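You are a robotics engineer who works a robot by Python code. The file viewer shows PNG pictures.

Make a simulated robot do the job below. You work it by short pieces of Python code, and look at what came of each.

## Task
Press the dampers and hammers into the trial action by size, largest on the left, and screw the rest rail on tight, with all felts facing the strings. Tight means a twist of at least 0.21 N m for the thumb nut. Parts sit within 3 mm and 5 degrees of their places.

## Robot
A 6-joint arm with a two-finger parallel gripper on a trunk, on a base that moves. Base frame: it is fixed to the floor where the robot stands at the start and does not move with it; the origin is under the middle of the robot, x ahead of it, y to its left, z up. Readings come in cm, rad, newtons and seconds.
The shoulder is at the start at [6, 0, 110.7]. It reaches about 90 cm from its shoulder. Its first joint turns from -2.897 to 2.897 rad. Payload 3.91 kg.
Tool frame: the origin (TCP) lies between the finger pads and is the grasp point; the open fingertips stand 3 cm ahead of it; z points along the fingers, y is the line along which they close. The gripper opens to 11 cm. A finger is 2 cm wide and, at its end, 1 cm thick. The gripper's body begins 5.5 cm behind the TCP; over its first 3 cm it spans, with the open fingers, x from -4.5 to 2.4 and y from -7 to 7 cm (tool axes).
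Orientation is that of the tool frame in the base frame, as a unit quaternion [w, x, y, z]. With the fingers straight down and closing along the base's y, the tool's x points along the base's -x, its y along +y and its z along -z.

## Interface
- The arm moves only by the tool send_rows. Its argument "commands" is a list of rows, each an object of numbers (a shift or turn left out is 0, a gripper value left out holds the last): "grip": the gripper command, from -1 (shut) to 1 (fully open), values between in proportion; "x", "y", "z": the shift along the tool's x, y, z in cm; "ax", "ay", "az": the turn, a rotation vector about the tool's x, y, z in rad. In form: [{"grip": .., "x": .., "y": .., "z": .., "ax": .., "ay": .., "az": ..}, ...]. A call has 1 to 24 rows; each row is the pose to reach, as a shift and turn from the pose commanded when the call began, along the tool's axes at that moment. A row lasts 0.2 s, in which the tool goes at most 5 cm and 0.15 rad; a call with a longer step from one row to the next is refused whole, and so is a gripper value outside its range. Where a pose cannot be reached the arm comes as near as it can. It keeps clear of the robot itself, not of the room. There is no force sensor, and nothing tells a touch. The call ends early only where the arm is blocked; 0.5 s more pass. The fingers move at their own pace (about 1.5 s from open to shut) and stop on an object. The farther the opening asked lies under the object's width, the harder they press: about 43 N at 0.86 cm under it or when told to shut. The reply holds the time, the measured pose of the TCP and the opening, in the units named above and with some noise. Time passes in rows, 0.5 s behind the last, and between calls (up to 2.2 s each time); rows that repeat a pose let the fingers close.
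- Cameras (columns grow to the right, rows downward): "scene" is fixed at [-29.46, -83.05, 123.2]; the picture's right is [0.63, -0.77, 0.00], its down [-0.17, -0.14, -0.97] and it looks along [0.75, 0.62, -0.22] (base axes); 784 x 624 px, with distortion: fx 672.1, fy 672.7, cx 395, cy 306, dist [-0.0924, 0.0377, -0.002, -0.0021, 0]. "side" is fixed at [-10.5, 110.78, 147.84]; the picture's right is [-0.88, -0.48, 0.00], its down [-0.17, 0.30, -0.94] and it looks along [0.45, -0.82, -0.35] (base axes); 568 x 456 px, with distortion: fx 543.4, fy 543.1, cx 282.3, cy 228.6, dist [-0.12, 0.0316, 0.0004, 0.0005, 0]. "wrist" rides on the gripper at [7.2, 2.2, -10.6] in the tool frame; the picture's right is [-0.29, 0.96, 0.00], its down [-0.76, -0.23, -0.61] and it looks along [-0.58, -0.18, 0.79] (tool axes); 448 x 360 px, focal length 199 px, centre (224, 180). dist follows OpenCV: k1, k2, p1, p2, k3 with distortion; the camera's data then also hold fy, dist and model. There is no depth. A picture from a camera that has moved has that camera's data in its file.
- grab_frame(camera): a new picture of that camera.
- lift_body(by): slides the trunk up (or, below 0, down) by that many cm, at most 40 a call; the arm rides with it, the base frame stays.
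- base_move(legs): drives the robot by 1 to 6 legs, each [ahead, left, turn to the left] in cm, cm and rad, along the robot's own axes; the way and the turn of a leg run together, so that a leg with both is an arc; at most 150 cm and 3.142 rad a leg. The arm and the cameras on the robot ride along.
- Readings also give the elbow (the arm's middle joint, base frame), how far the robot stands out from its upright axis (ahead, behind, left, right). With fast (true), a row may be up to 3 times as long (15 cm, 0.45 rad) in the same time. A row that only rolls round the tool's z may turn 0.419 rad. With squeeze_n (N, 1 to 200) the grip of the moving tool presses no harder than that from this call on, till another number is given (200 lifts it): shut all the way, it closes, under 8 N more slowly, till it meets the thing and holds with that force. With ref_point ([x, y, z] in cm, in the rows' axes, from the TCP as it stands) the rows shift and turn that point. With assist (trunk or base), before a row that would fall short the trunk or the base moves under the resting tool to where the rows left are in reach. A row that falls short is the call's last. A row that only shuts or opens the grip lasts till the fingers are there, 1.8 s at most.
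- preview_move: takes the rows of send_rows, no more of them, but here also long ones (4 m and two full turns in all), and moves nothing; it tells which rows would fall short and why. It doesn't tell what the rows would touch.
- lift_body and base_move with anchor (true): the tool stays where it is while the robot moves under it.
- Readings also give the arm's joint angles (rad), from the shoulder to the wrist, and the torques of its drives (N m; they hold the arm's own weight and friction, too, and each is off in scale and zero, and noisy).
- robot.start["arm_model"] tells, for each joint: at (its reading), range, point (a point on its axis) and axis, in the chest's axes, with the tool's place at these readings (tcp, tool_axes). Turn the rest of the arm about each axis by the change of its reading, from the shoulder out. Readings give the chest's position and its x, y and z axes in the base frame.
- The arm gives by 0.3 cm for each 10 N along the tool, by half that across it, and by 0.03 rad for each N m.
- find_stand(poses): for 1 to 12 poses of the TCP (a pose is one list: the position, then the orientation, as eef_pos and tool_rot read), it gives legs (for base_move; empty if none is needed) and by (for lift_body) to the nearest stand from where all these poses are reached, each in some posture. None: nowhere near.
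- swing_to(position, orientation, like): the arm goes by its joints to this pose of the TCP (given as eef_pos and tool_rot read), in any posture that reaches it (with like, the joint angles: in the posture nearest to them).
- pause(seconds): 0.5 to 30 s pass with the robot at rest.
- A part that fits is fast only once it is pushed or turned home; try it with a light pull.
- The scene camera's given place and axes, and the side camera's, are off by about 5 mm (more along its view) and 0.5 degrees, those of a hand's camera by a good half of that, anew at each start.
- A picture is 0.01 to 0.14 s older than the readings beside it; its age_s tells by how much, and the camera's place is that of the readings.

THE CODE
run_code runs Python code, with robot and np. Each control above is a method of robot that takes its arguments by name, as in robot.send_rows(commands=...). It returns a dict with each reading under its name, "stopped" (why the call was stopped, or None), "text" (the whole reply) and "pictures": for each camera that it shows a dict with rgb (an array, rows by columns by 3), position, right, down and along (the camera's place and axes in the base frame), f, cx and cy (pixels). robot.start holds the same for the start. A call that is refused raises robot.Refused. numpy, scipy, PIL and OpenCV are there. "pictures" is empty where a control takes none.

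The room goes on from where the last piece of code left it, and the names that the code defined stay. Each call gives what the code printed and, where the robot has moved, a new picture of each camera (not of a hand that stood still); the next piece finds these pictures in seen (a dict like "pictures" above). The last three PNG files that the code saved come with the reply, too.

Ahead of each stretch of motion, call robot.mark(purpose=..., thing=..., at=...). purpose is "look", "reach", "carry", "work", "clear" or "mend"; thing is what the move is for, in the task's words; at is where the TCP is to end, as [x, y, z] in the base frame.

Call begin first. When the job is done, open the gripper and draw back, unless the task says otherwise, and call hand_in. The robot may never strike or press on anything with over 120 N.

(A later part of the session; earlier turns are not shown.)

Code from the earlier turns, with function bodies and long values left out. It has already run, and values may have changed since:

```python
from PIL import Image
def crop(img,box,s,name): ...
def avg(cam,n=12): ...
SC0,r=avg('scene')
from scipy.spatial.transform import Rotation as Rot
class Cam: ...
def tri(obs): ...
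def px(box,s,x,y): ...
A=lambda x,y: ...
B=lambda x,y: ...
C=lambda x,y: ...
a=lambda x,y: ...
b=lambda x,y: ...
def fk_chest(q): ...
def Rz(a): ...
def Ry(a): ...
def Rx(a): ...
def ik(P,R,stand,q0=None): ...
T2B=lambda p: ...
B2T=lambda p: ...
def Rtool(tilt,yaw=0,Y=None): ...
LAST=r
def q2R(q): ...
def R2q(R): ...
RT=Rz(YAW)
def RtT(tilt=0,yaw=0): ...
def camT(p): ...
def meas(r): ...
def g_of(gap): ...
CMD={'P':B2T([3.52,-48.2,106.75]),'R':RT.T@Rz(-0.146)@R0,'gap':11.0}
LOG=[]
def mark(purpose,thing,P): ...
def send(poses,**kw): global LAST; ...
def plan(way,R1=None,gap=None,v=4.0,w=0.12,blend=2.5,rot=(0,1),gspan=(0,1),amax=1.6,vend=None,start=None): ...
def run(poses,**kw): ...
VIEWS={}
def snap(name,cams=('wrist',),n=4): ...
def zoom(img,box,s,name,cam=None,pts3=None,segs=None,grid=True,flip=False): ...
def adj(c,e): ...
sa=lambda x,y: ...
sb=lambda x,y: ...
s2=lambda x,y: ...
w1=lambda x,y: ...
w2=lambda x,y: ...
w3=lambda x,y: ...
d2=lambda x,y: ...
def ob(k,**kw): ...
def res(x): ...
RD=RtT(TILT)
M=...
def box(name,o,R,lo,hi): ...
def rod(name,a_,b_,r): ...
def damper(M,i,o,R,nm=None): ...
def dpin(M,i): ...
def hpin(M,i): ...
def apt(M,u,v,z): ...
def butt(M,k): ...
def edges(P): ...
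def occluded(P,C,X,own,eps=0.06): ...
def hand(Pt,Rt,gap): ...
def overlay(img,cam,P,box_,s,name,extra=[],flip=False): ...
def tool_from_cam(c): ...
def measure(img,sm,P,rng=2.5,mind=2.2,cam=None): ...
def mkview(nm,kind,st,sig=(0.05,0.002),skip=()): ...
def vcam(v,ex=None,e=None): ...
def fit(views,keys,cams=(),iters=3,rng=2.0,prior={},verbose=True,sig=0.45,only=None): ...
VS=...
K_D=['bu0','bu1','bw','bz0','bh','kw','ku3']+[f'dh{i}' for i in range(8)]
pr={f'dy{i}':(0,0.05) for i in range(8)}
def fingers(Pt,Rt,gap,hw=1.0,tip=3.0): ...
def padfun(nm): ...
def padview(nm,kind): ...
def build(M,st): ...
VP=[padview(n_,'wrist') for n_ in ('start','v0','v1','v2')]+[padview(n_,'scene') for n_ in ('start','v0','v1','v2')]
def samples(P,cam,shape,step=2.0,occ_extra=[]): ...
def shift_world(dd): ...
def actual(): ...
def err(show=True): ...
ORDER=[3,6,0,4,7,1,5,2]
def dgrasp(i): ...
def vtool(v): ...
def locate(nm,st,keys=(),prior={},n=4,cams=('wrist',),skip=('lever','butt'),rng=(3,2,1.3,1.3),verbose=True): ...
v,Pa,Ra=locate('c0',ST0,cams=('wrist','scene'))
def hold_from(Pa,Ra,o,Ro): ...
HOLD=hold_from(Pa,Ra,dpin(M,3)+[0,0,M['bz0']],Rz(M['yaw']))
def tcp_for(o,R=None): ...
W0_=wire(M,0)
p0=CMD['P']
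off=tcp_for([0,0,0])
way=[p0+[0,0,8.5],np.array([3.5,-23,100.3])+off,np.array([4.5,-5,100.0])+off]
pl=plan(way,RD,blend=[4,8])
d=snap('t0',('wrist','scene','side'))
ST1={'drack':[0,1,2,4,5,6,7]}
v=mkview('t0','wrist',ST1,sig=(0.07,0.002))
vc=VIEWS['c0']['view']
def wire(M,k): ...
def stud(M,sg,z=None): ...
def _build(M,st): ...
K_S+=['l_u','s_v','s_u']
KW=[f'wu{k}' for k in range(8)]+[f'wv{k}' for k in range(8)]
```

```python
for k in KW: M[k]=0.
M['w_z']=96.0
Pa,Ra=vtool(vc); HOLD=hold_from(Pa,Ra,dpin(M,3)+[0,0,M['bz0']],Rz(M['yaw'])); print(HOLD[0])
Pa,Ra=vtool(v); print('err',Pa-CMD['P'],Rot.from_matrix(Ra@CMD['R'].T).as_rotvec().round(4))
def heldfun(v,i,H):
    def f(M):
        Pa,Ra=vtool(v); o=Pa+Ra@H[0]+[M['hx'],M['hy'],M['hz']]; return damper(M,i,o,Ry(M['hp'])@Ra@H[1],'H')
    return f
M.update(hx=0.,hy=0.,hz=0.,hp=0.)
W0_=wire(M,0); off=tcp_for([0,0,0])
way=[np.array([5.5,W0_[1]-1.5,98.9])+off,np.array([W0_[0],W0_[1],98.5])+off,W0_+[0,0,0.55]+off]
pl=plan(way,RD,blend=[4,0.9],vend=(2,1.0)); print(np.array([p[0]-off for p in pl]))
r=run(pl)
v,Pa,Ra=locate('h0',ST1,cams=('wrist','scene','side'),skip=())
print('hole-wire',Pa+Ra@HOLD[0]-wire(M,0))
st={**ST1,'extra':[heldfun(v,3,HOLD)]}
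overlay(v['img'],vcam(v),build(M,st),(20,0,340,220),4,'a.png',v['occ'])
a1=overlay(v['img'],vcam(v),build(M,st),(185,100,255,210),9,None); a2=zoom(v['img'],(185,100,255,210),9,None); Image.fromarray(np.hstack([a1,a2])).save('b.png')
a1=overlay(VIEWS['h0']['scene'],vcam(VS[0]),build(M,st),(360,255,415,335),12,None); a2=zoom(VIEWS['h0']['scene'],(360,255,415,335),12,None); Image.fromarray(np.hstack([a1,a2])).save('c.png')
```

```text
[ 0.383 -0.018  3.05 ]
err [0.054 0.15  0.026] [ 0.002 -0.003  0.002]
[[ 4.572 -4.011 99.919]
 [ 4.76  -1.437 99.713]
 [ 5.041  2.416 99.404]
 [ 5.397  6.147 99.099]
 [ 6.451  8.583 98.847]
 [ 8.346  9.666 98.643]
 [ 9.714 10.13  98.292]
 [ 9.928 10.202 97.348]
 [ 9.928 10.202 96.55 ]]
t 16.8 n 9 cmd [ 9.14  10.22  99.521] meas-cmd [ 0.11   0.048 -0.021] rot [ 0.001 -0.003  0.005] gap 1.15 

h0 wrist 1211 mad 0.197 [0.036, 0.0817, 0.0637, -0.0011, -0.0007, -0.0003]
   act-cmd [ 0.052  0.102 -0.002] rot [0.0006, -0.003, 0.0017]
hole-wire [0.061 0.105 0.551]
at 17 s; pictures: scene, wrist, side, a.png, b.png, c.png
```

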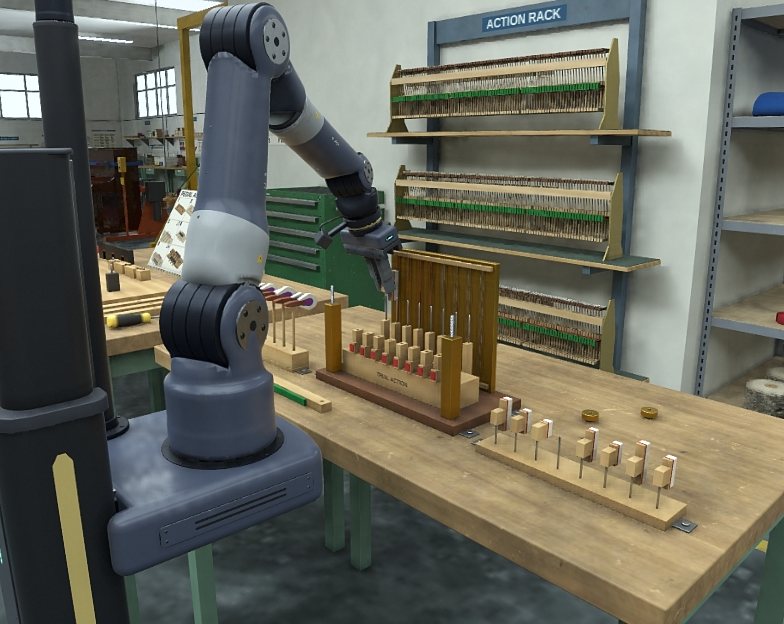

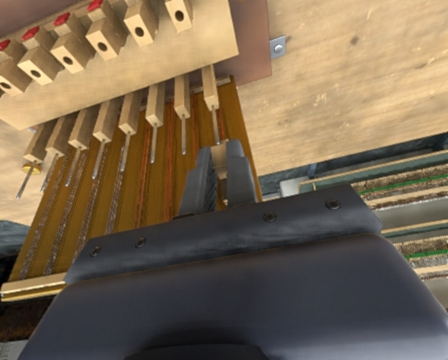

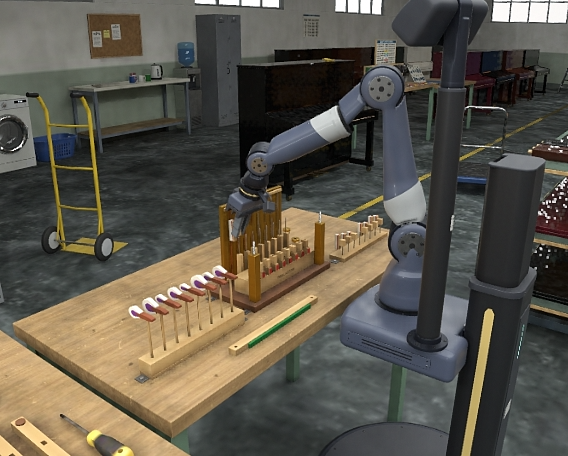

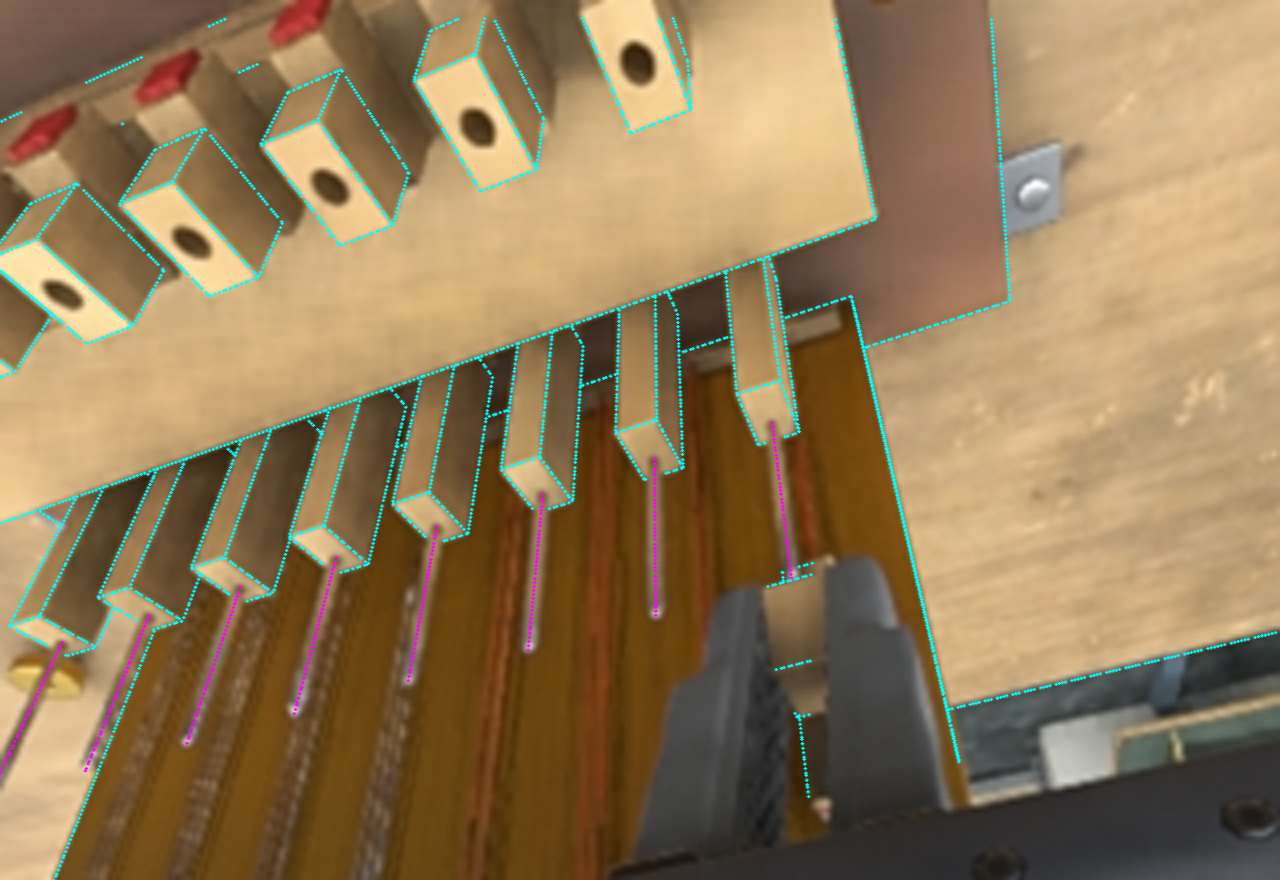

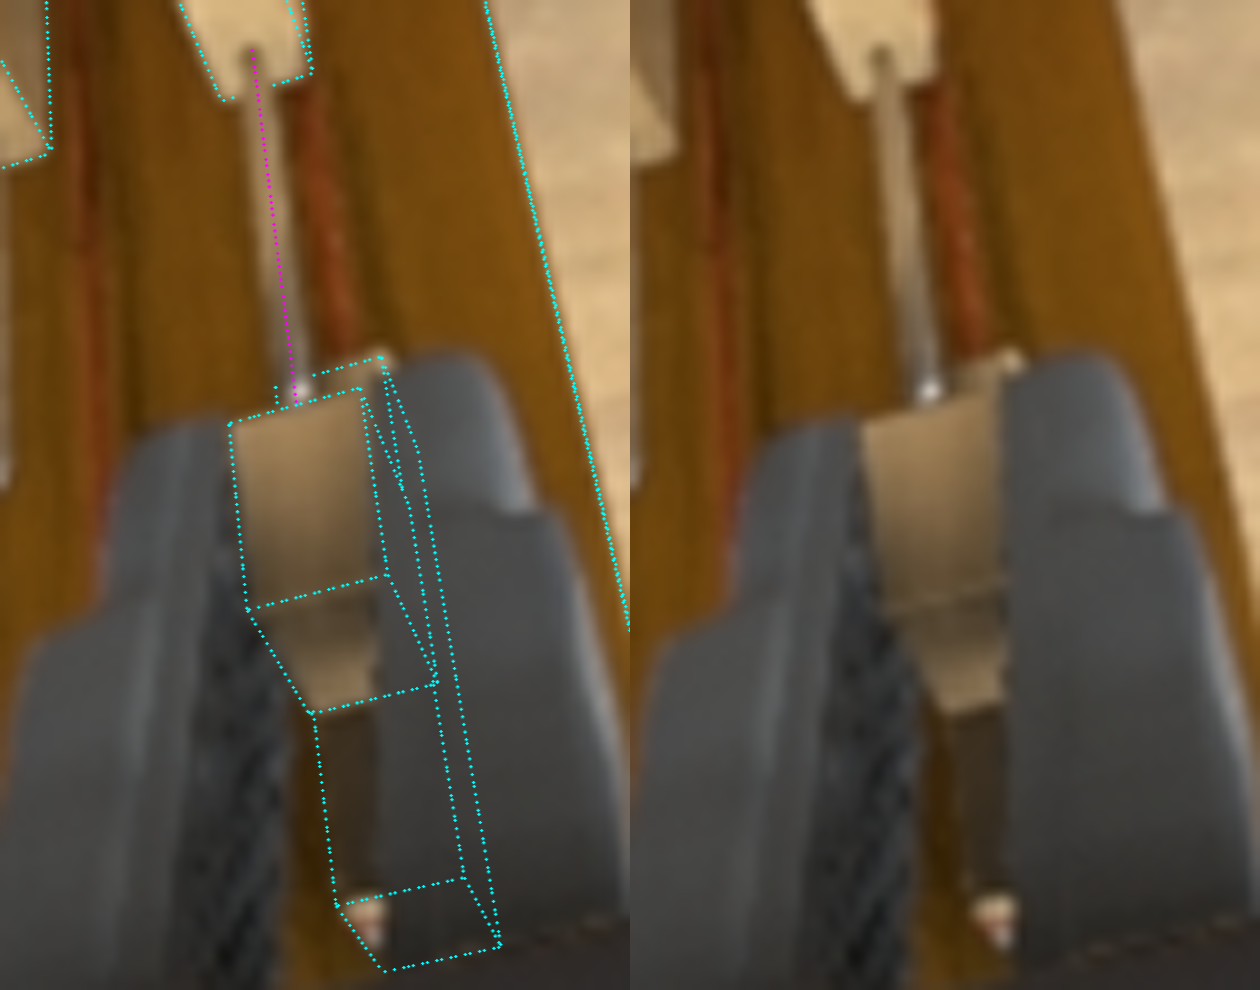

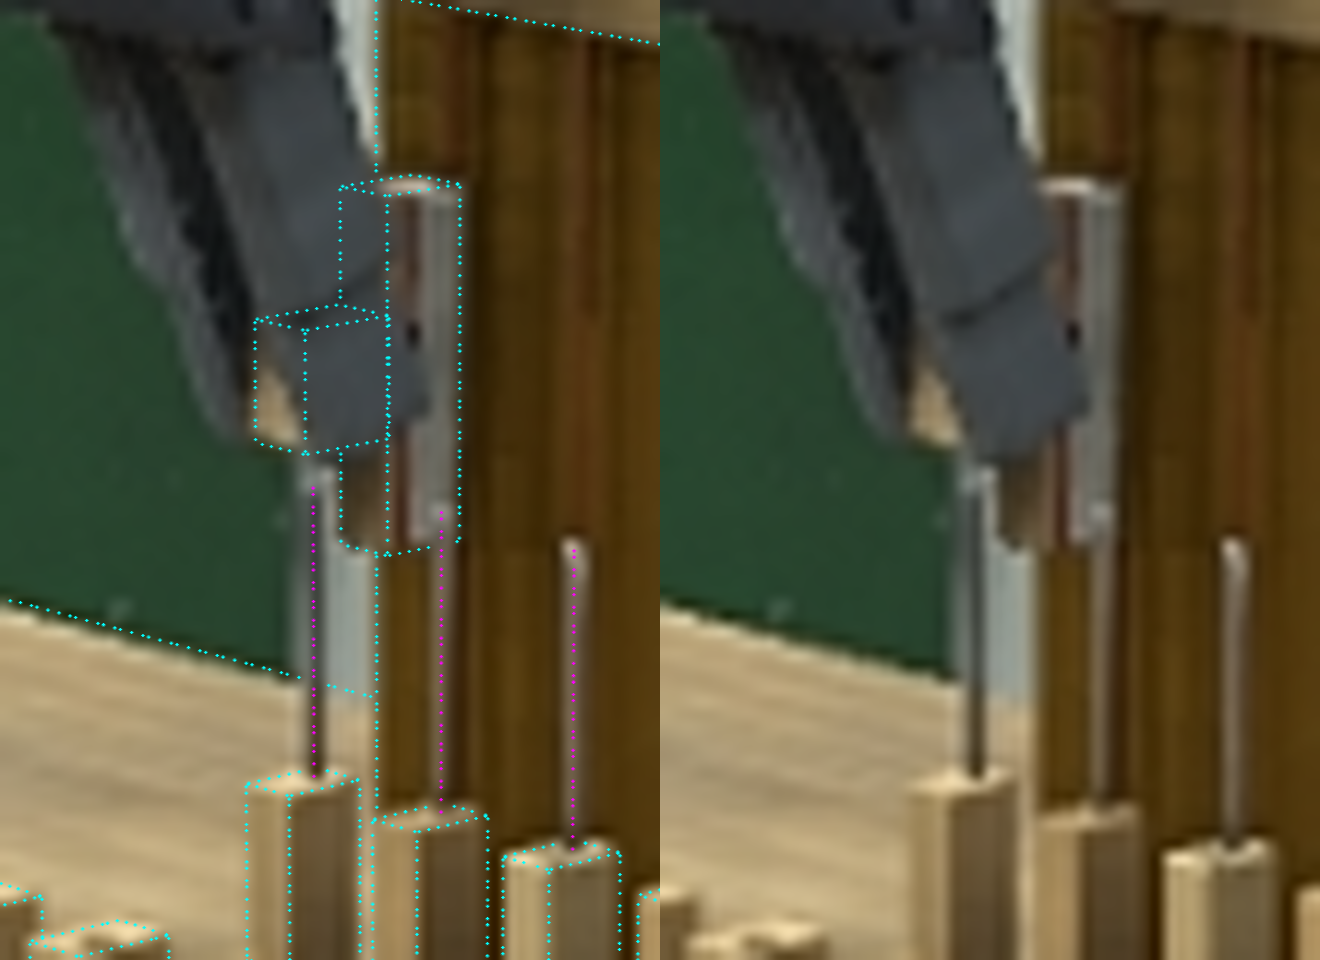

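```python
v['sig']=np.r_[[.07]*3,[.002]*3]; v['skip']=('wire0',); VS.append(v)
fit(VS+VP,K_S+K_D+['fw','ft','fg'],('scene','side','wrist'),iters=3,rng=1.3,prior=pr)
Pa,Ra=vtool(vc); HOLD=hold_from(Pa,Ra,dpin(M,3)+[0,0,M['bz0']],Rz(M['yaw'])); print(HOLD[0])
Pa,Ra=vtool(v); dlt=Pa+Ra@HOLD[0]-wire(M,0); print('hole-wire',dlt,'tilt',Rot.from_matrix(Ra@HOLD[1]@Rz(-M['yaw'])).as_rotvec().round(4))
Pw=CMD['P']-dlt   # command that puts the bore's mouth on the wire's tip
mark('work','largest damper',Pw+[0,0,-1.5])
r=send([(Pw+[0,0,z],CMD['R'],None) for z in (0.45,0.2,-0.15,-0.5,-0.8)])
v,Pa,Ra=locate('i0',ST1,cams=('wrist','scene'),skip=('wire0',))
print('hole-wire',Pa+Ra@HOLD[0]-wire(M,0), LAST['joint torques'])
def showheld(v,i,st0,name='a.png',kscene=True):
    st={**st0,'extra':[heldfun(v,i,HOLD)]}
    a1=overlay(v['img'],vcam(v),build(M,st),(190,110,250,210),7,None); a2=zoom(v['img'],(190,110,250,210),7,None); ims=[a1,a2]
    if kscene:
        Pa,Ra=vtool(v); c=vcam(VS[0]).proj(Pa+Ra@HOLD[0]).astype(int); bx=(c[0]-20,c[1]-40,c[0]+25,c[1]+30); im=VIEWS[v['name']]['scene']
        ims+=[overlay(im,vcam(VS[0]),build(M,st),bx,10,None),zoom(im,bx,10,None)]
    Image.fromarray(np.hstack(ims)).save(name)
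showheld(v,3,ST1)
```

```text
zt=80.024(0.047)  yaw=-0.002(0.001)  dr_u=-1.132(0.035)  dr_v=-38.794(0.021)  dr_sp=3.605(0.003)  dr_z=81.328(0.047)  dr_f=-2.027(0.010)  dr_b=3.567(0.016)  dr_hl=14.792(0.012)  dr_yaw=-0.000(0.001)  a_u=0.701(0.040)  a_v=-0.297(0.033)  ab_f=-2.247(0.013)  ab_b=14.680(0.027)  ab_hw=17.987(0.017)  ab_z=81.678(0.047)  p_v=15.117(0.016)  p_h=1.075(0.005)  p_z=94.823(0.046)  m_f=1.275(0.014)  m_b=8.193(0.017)  m_hw=13.990(0.014)  m_z=86.137(0.047)  sp=3.000(0.003)  w_u=9.183(0.014)  pl_f=12.666(0.018)  pl_b=13.744(0.023)  pl_hw=12.920(0.014)  pl_z=104.371(0.047)  bar_f=11.867(0.068)  bar_z0=103.237(0.048)  bar_z1=103.945(0.047)  bar_hw=12.411(0.062)  hr_u=-0.939(0.059)  hr_v=38.184(0.065)  hr_sp=3.595(0.009)  hr_z=83.803(0.053)  hr_f=-2.167(0.035)  hr_b=1.863(0.049)  hr_hl=14.838(0.043)  hr_yaw=0.000(0.001)  l_hu=0.730(0.006)  l_hv=0.513(0.004)  b_hu=0.879(0.003)  b_hv=0.576(0.003)  b_u=2.195(0.011)  b_z=90.425(0.046)  l_z=91.140(0.046)  l_u=8.939(0.014)  s_v=15.055(0.021)  s_u=-0.021(0.016)  bu0=-0.655(0.008)  bu1=1.112(0.009)  bw=0.593(0.003)  bz0=84.546(0.046)  bh=1.980(0.007)  kw=0.555(0.004)  ku3=2.662(0.011)  dh0=4.741(0.015)  dh1=3.208(0.018)  dh2=2.162(0.029)  dh3=5.785(0.037)  dh4=4.228(0.049)  dh5=2.694(0.019)  dh6=5.247(0.023)  dh7=3.709(0.020)  fw=0.983(0.006)  ft=3.014(0.040)  fg=0.092(0.007)
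scene [0.2851, -0.2721, 0.3407, 0.0079, -0.0014, 0.0005] [0.0299, 0.0486, 0.026, 0.0004, 0.0005, 0.0004]
side [-0.5512, -0.182, 0.4092, -0.0034, -0.0001, -0.0019] [0.225, 0.2725, 0.2118, 0.0017, 0.0014, 0.0018]
wrist [0.154, -0.217, -0.8118, 0.0024, -0.0028, 0.0003] [0.0139, 0.0305, 0.0403, 0.0011, 0.0009, 0.0008]
s0 scene 1931 mad 0.151 
s0 side 727 mad 0.142 
v1 wrist 931 mad 0.149 [-0.0057, 0.0067, 0.0097, -0.0007, 0.0004, -0.0001]
v2 wrist 1202 mad 0.141 [-0.0283, 0.023, -0.0965, -0.0005, 0.0005, -0.0005]
g0 wrist 1211 mad 0.148 [0.0604, 0.0254, -0.0555, 0.001, -0.0002, 0.0018]
t0 wrist 1450 mad 0.144 [-0.0348, -0.0234, 0.0324, -0.0001, 0.0003, -0.0001]
c0 wrist 1194 mad 0.151 [0.0321, -0.0583, 0.0354, 0.0009, -0.0008, -0.0002]
h0 wrist 1218 mad 0.132 [0.0201, 0.0548, 0.032, 0.0, -0.0006, -0.0002]
start wrist 81 mad 0.111 
v0 wrist 77 mad 0.122 
v1 wrist 40 mad 0.112 
v2 wrist 40 mad 0.167 
start scene 142 mad 0.164 
v0 scene 95 mad 0.141 
v1 scene 37 mad 0.111 
v2 scene 19 mad 0.235 
[ 0.385 -0.017  3.035]
hole-wire [0.048 0.111 0.569] tilt [-0.    -0.001  0.001]
t 18.1 n 5 cmd [ 9.092 10.11  98.152] meas-cmd [ 0.171 -0.072  0.088] rot [ 0.003 -0.001  0.005] gap 1.15 

i0 wrist 1306 mad 0.152 [0.0558, 0.0378, -0.0136, 0.0023, -0.0002, -0.0011]
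   act-cmd [0.028 0.046 0.003] rot [0.0001, -0.0039, 0.0022]
hole-wire [ 0.012 -0.048 -0.799] [0.44, -18.36, -0.73, -9.9, -0.29, -0.33, 0.19]
at 18 s; pictures: scene, wrist, side, a.png
```

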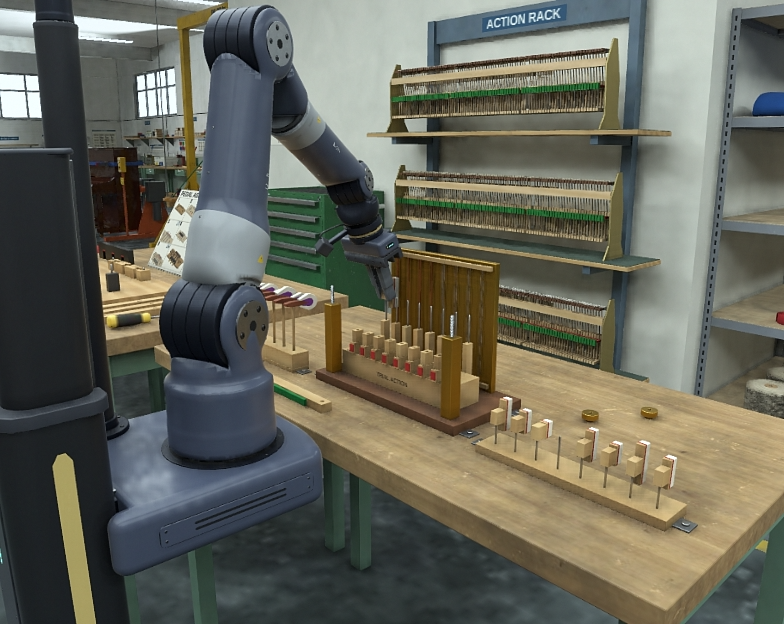

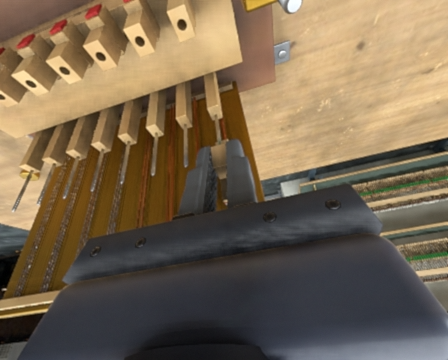

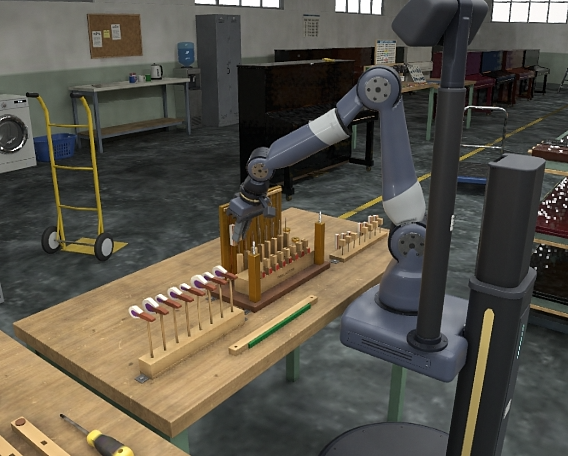

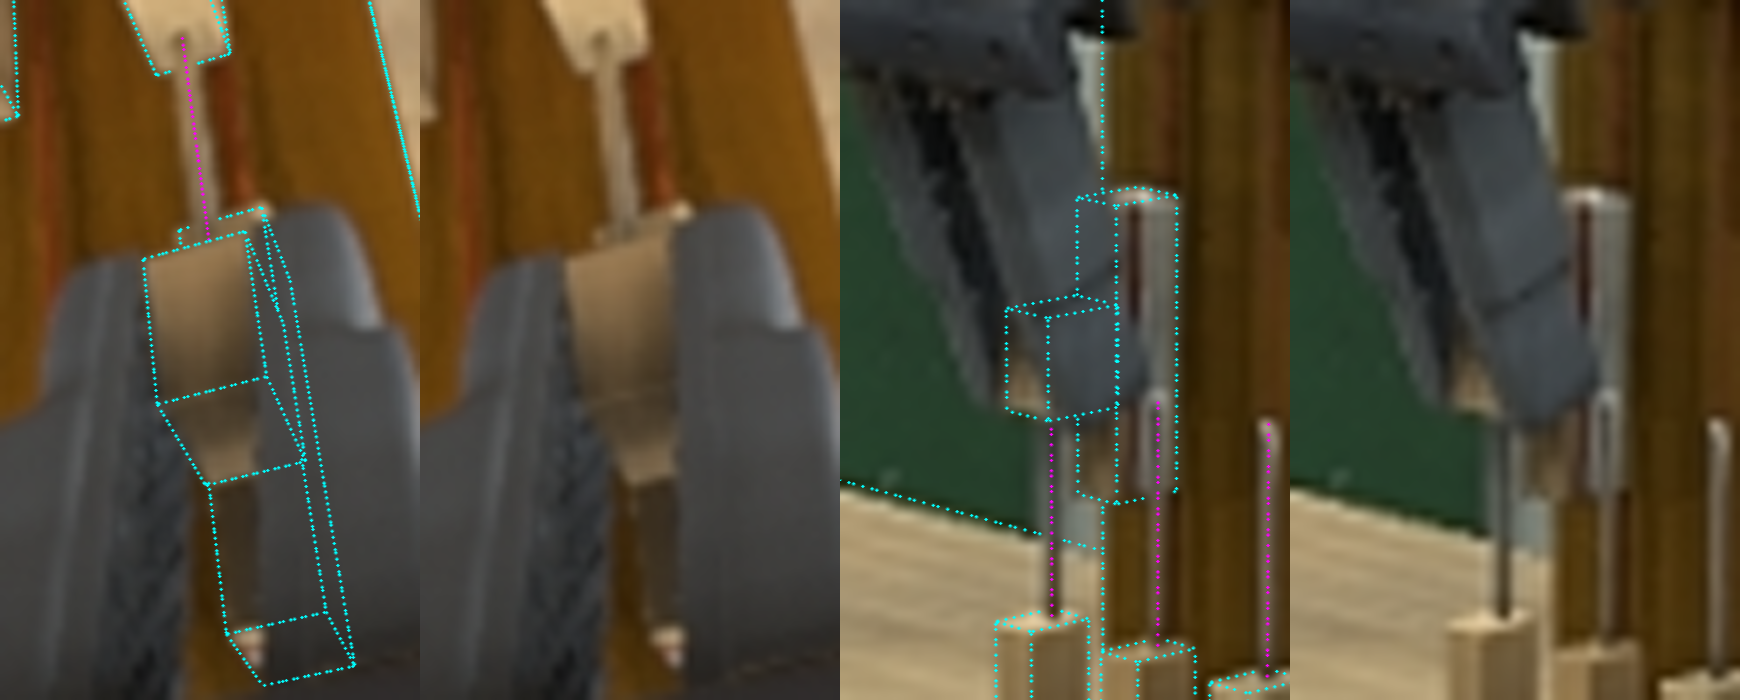

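```python
Pw=Pw+[0,0.03,0]
r=send([(Pw+[0,0,z],CMD['R'],None) for z in (-1.15,-1.5,-1.8)])
v,Pa,Ra=locate('i0b',ST1,cams=('wrist','scene'),skip=('wire0',))
print('hole-wire',Pa+Ra@HOLD[0]-wire(M,0), LAST['joint torques'])
showheld(v,3,ST1)
```

```text
t 19.0 n 3 cmd [ 9.092 10.14  97.152] meas-cmd [ 0.046 -0.009  0.218] rot [ 0.002 -0.005  0.003] gap 1.15 

i0b wrist 1321 mad 0.154 [-0.012, 0.1058, -0.0579, 0.0005, -0.0005, 0.0007]
   act-cmd [0.033 0.032 0.144] rot [0.0005, -0.0085, 0.0018]
hole-wire [ 0.03  -0.031 -1.655] [0.27, -16.61, -0.8, -8.13, -0.16, 0.2, 0.19]
at 19 s; pictures: scene, wrist, side, a.png
```

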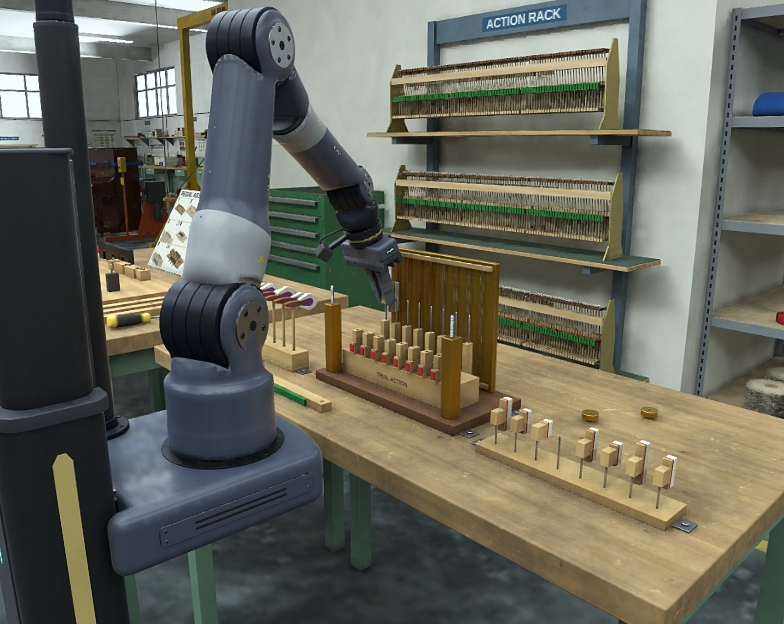

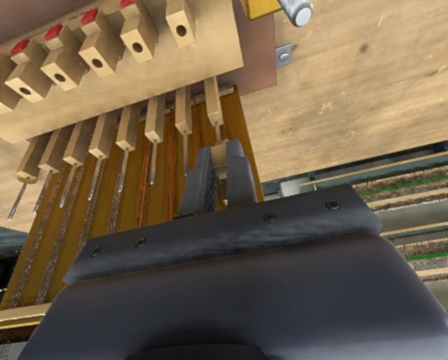

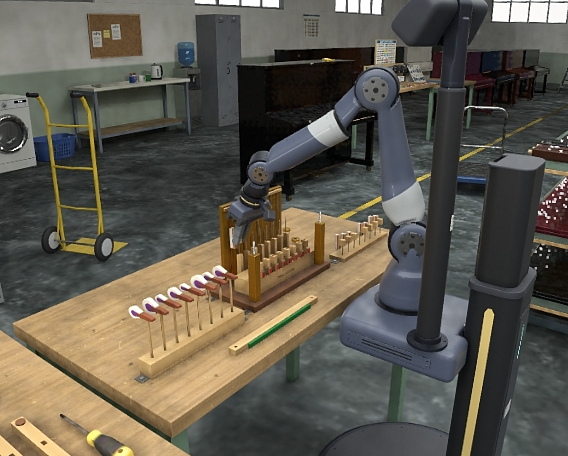

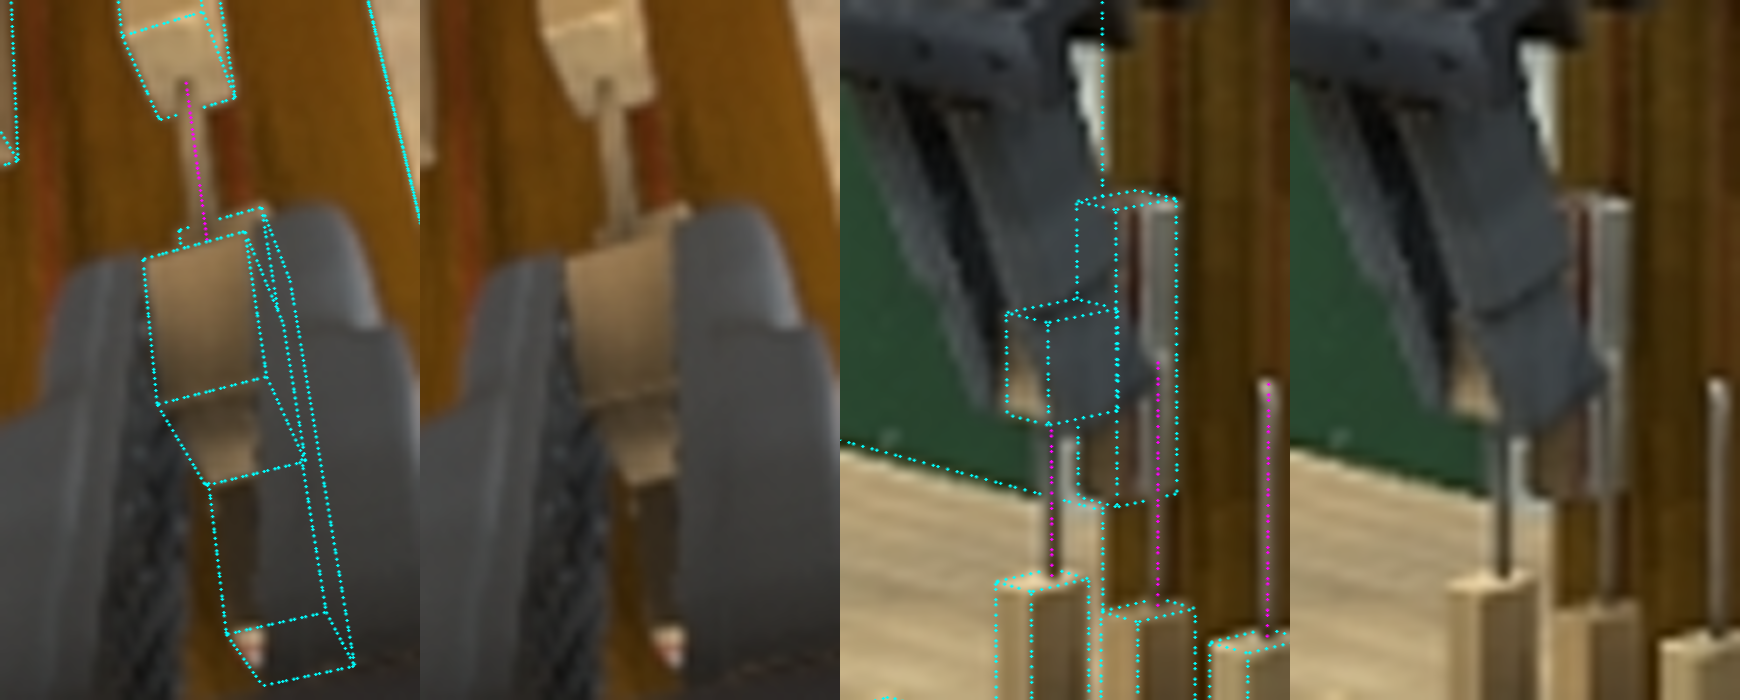

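```python
r=send([(Pw+[0,0,z],CMD['R'],None) for z in (-2.1,-2.4)])
v,Pa,Ra=locate('i0c',ST1,cams=('wrist','scene'),skip=('wire0',))
print('hole-wire',Pa+Ra@HOLD[0]-wire(M,0), LAST['joint torques'])
showheld(v,3,ST1)
```

```text
t 19.5 n 2 cmd [ 9.092 10.14  96.552] meas-cmd [ 0.017 -0.013  0.808] rot [ 0.002 -0.015  0.003] gap 1.15 

i0c wrist 1315 mad 0.151 [0.0356, 0.0617, -0.0967, 0.0018, 0.0003, -0.0005]
   act-cmd [0.004 0.03  0.736] rot [0.0009, -0.0183, 0.003]
hole-wire [ 0.03  -0.03  -1.655] [-0.04, -7.94, -0.48, -2.66, 0.26, 0.66, 0.24]
at 20 s; pictures: scene, wrist, side, a.png
```

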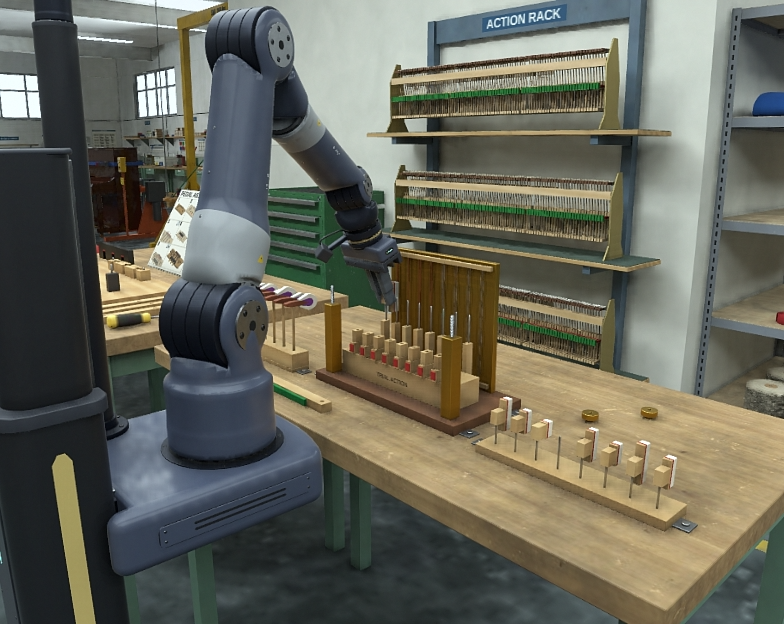

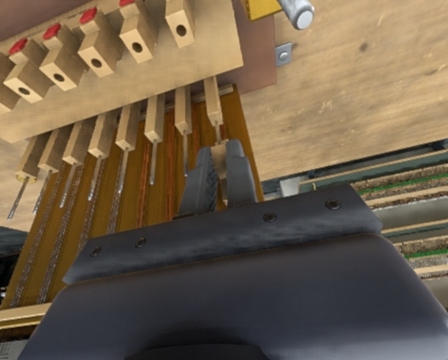

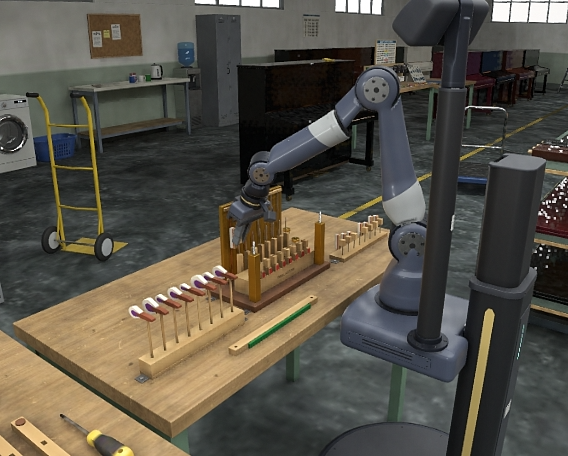

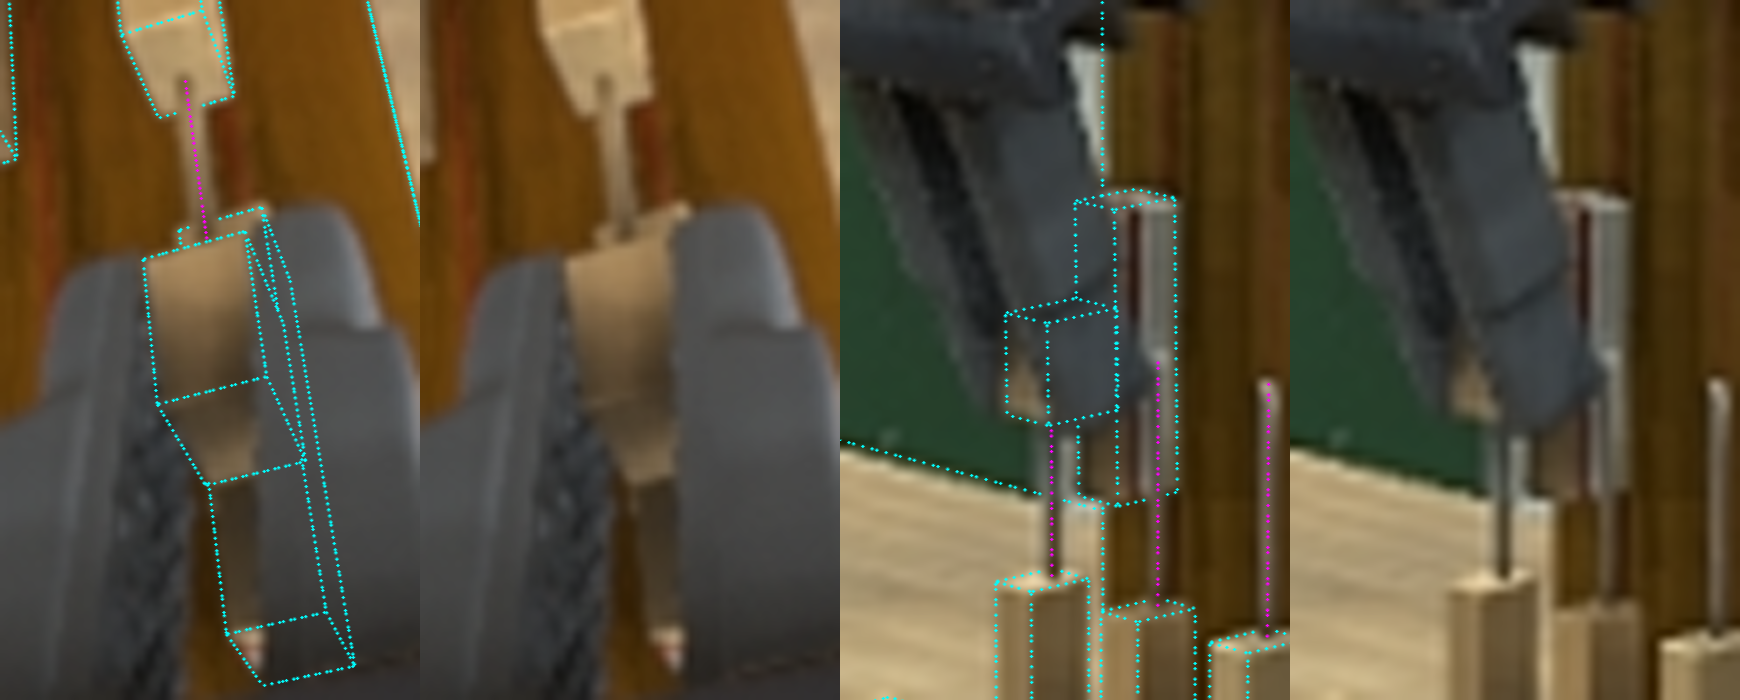

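```python
r=send([(Pw+[0,0,z],CMD['R'],None) for z in (-1.85,-1.5)])
v,Pa,Ra=locate('i0d',ST1,cams=('wrist','scene'),skip=('wire0',))
print('hole-wire',Pa+Ra@HOLD[0]-wire(M,0), LAST['joint torques'])
```

```text
t 20.3 n 2 cmd [ 9.092 10.14  97.452] meas-cmd [0.043 0.011 0.178] rot [ 0.001 -0.001  0.003] gap 1.15 

i0d wrist 1323 mad 0.164 [-0.0429, -0.0009, -0.0836, 0.0008, -0.0001, -0.0005]
   act-cmd [0.013 0.041 0.116] rot [0.0004, -0.004, 0.0025]
hole-wire [-0.002 -0.021 -1.387] [1.01, -17.72, -0.48, -10.48, -0.12, -0.18, 0.1]
at 20 s; pictures: scene, wrist, side
```

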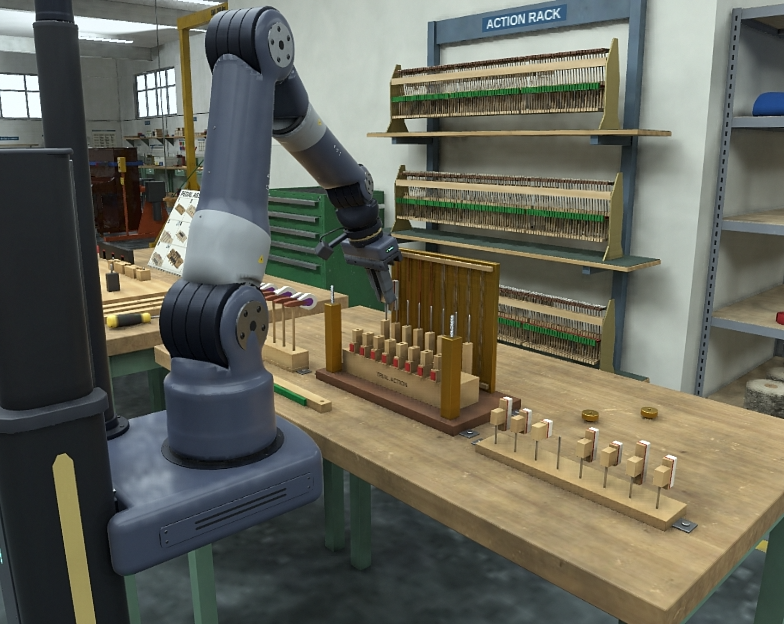

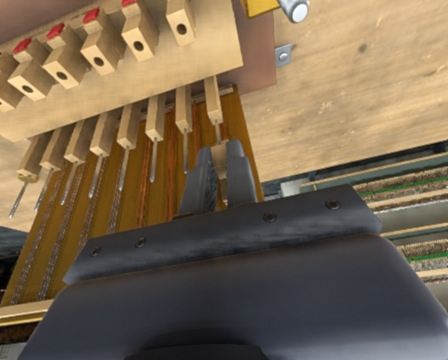

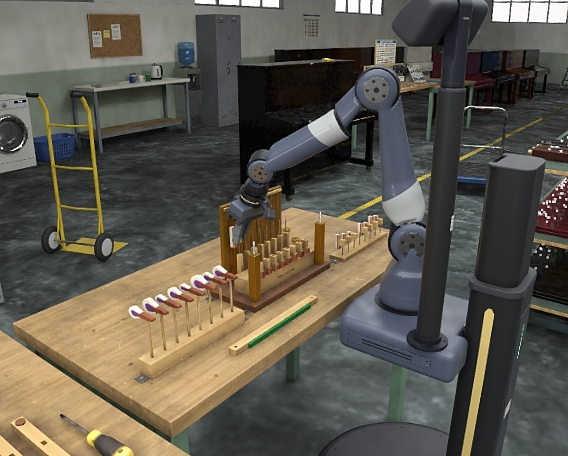

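```python
showheld(v,3,ST1)
def fkT(q,zc=101.24):
    p,R,_=fk_chest(q); Rb=Rz(-0.146); return B2T(Rb@p+[15.40,-10.92,zc]),RT.T@Rb@R
for nm in ('v1','v2','g0','c0','t0','h0','i0','i0b','i0c','i0d'):
    d=VIEWS[nm]; vv=d.get('view') or [x for x in VS if x['name']==nm and x['kind']=='wrist'][0]; Pa,Ra=vtool(vv); Pf,Rf=fkT(d['q'])
    print(nm,'act-fk',Pa-Pf,Rot.from_matrix(Ra@Rf.T).as_rotvec().round(4).tolist(),'fk-cmd',Pf-d['cmd'][0],d['q'])
for l in LOG[-6:]: print(l['r']['t'],l['r']['joint torques'],l['r']['chest position'],l['r']['trunk travel left (down, up)'])
```

```text
v1 act-fk [-0.026  0.186  0.037] [-0.0, -0.001, -0.0006] fk-cmd [ 0.009 -0.1   -0.063] [1.197, 0.243, 0.0, 1.813, 0.426, 0.984, -1.415]
v2 act-fk [-0.018  0.113  0.04 ] [-0.0011, -0.0022, -0.0011] fk-cmd [ 0.139 -0.001  0.091] [0.97, 0.503, 0.0, 1.744, 0.475, 0.731, -1.299]
g0 act-fk [-0.041  0.129 -0.031] [0.0006, -0.0007, -0.0003] fk-cmd [ 0.063 -0.178  0.175] [0.946, 0.618, 0.0, 1.754, 0.564, 0.614, -1.389]
c0 act-fk [-0.044  0.044 -0.013] [-0.0, -0.0012, -0.0016] fk-cmd [ 0.046 -0.075  0.236] [0.939, 0.614, 0.0, 1.758, 0.56, 0.611, -1.379]
t0 act-fk [0.031 0.162 0.029] [0.0008, -0.0013, -0.0013] fk-cmd [-0.    -0.025 -0.006] [0.003, 0.061, 0.0, 1.908, 0.005, 0.787, -0.01]
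h0 act-fk [ 0.014  0.178 -0.04 ] [-0.0021, -0.0004, -0.001] fk-cmd [ 0.001 -0.084  0.043] [-0.412, 0.333, 0.0, 1.714, -0.22, 0.747, 0.545]
i0 act-fk [-0.016  0.198 -0.02 ] [-0.0007, -0.0016, -0.0009] fk-cmd [ 0.044 -0.152  0.023] [-0.408, 0.354, 0.0, 1.735, -0.229, 0.707, 0.553]
i0b act-fk [0.021 0.238 0.017] [-0.002, -0.0023, 0.0001] fk-cmd [ 0.012 -0.206  0.127] [-0.408, 0.367, 0.0, 1.751, -0.239, 0.675, 0.567]
i0c act-fk [-0.128  0.185  0.048] [-0.0008, -0.002, -0.0006] fk-cmd [ 0.132 -0.154  0.688] [-0.41, 0.368, 0.0, 1.754, -0.25, 0.663, 0.576]
i0d act-fk [ 0.006  0.21  -0.02 ] [-0.0023, -0.0019, 0.0007] fk-cmd [ 0.007 -0.169  0.136] [-0.408, 0.363, 0.0, 1.744, -0.232, 0.689, 0.56]
14.6 [0.91, -11.46, -0.66, -10.97, 0.04, -0.27, 0.13] [15.5, -10.71, 101.37] [-45.2, 13.8]
16.8 [0.89, -17.3, -0.57, -9.91, -0.14, -0.31, 0.1] [15.53, -10.68, 101.37] [-45.2, 13.8]
18.1 [0.44, -18.36, -0.73, -9.9, -0.29, -0.33, 0.19] [15.54, -10.68, 101.37] [-45.2, 13.8]
19.0 [0.27, -16.61, -0.8, -8.13, -0.16, 0.2, 0.19] [15.54, -10.68, 101.38] [-45.2, 13.8]
19.5 [-0.04, -7.94, -0.48, -2.66, 0.26, 0.66, 0.24] [15.48, -10.69, 101.27] [-45.2, 13.8]
20.3 [1.01, -17.72, -0.48, -10.48, -0.12, -0.18, 0.1] [15.48, -10.74, 101.2] [-45.2, 13.8]
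at 20 s; pictures: a.png
```

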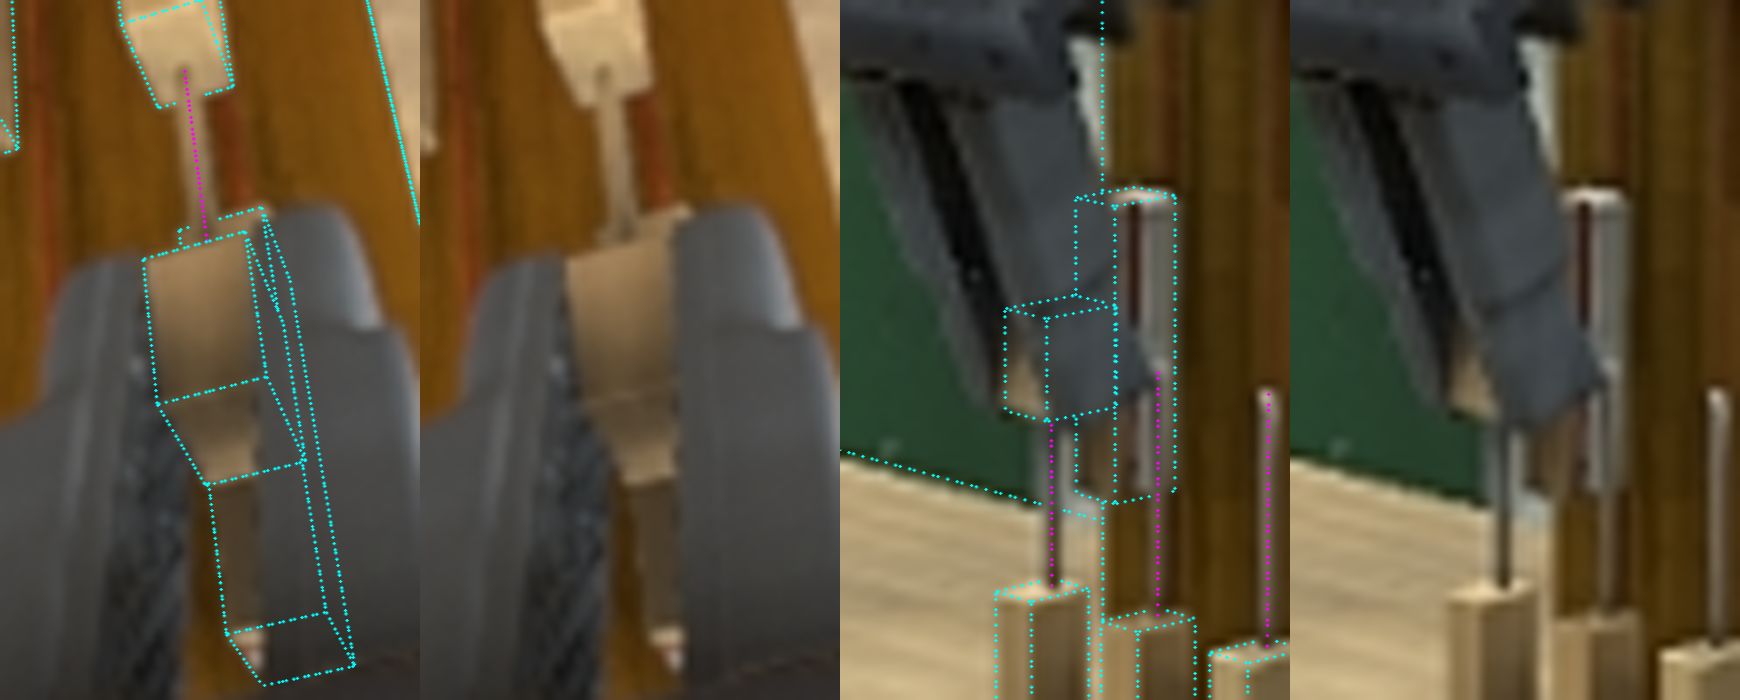

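```python
mark('mend','largest damper',Pw+[0,0,-1.65])
r=send([(Pw+[0,0,z],CMD['R'],None) for z in (-1.66,)])
v,Pa,Ra=locate('i0e',ST1,skip=('wire0',),verbose=False)
print('hole-wire',Pa+Ra@HOLD[0]-wire(M,0), LAST['joint torques'])
```

```text
t 20.8 n 1 cmd [ 9.092 10.14  97.292] meas-cmd [ 0.045 -0.07   0.128] rot [ 0.001 -0.001  0.003] gap 1.15 
   act-cmd [0.017 0.031 0.107] rot [-0.0001, -0.0036, 0.0019]
hole-wire [-0.001 -0.033 -1.556] [0.48, -17.8, -0.62, -9.71, -0.2, -0.2, 0.16]
at 21 s; pictures: scene, wrist, side
```

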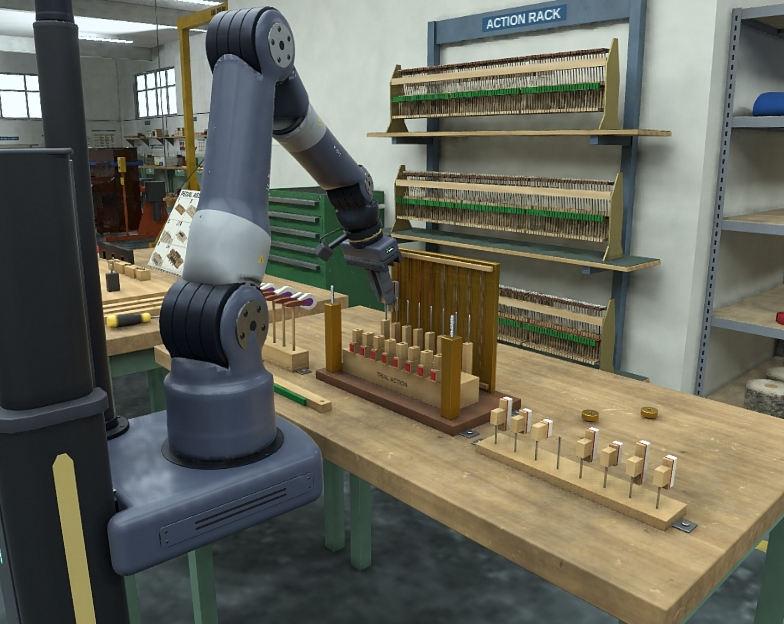

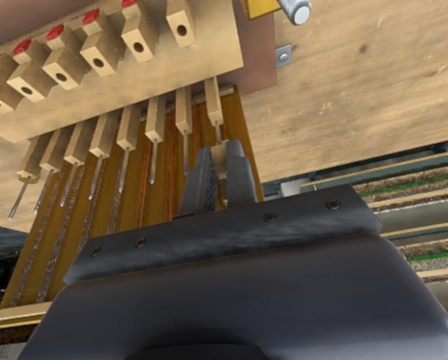

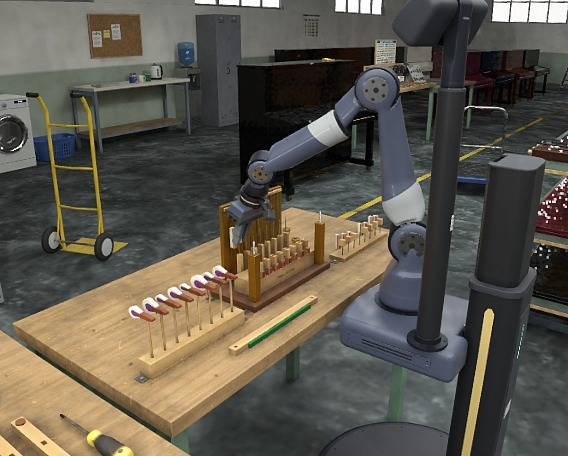

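```python
mark('work','largest damper',Pw+[0,0,-1.65])
r=send([(Pw+[0,0,z],CMD['R'],None) for z in (-2.1,-2.5,-2.8)])
v,Pa,Ra=locate('i0f',ST1,skip=('wire0',),verbose=False)
print('hole-wire',Pa+Ra@HOLD[0]-wire(M,0), LAST['joint torques'])
r=send([(Pw+[0,0,z],CMD['R'],None) for z in (-2.3,-1.9,-1.74,-1.67)])
v,Pa,Ra=locate('i0g',ST1,skip=('wire0',),verbose=False,cams=('wrist','scene'))
print('hole-wire',Pa+Ra@HOLD[0]-wire(M,0), LAST['joint torques'])
showheld(v,3,ST1)
```

```text
t 21.6 n 3 cmd [ 9.092 10.14  96.152] meas-cmd [ 0.014 -0.064  1.138] rot [ 0.005 -0.02   0.003] gap 1.15 
   act-cmd [0.004 0.034 1.075] rot [0.0032, -0.0199, 0.0026]
hole-wire [ 0.035 -0.019 -1.715] [-0.06, -2.41, -0.76, 0.86, 0.57, 1.06, 0.18]
t 22.7 n 4 cmd [ 9.092 10.14  97.282] meas-cmd [ 0.106 -0.142  0.088] rot [0.001 0.001 0.003] gap 1.15 
   act-cmd [ 0.039 -0.004  0.026] rot [0.0005, -0.0027, 0.0028]
hole-wire [ 0.02  -0.066 -1.648] [1.64, -18.72, -0.76, -11.05, -0.5, -0.25, 0.15]
at 23 s; pictures: scene, wrist, side, a.png
```

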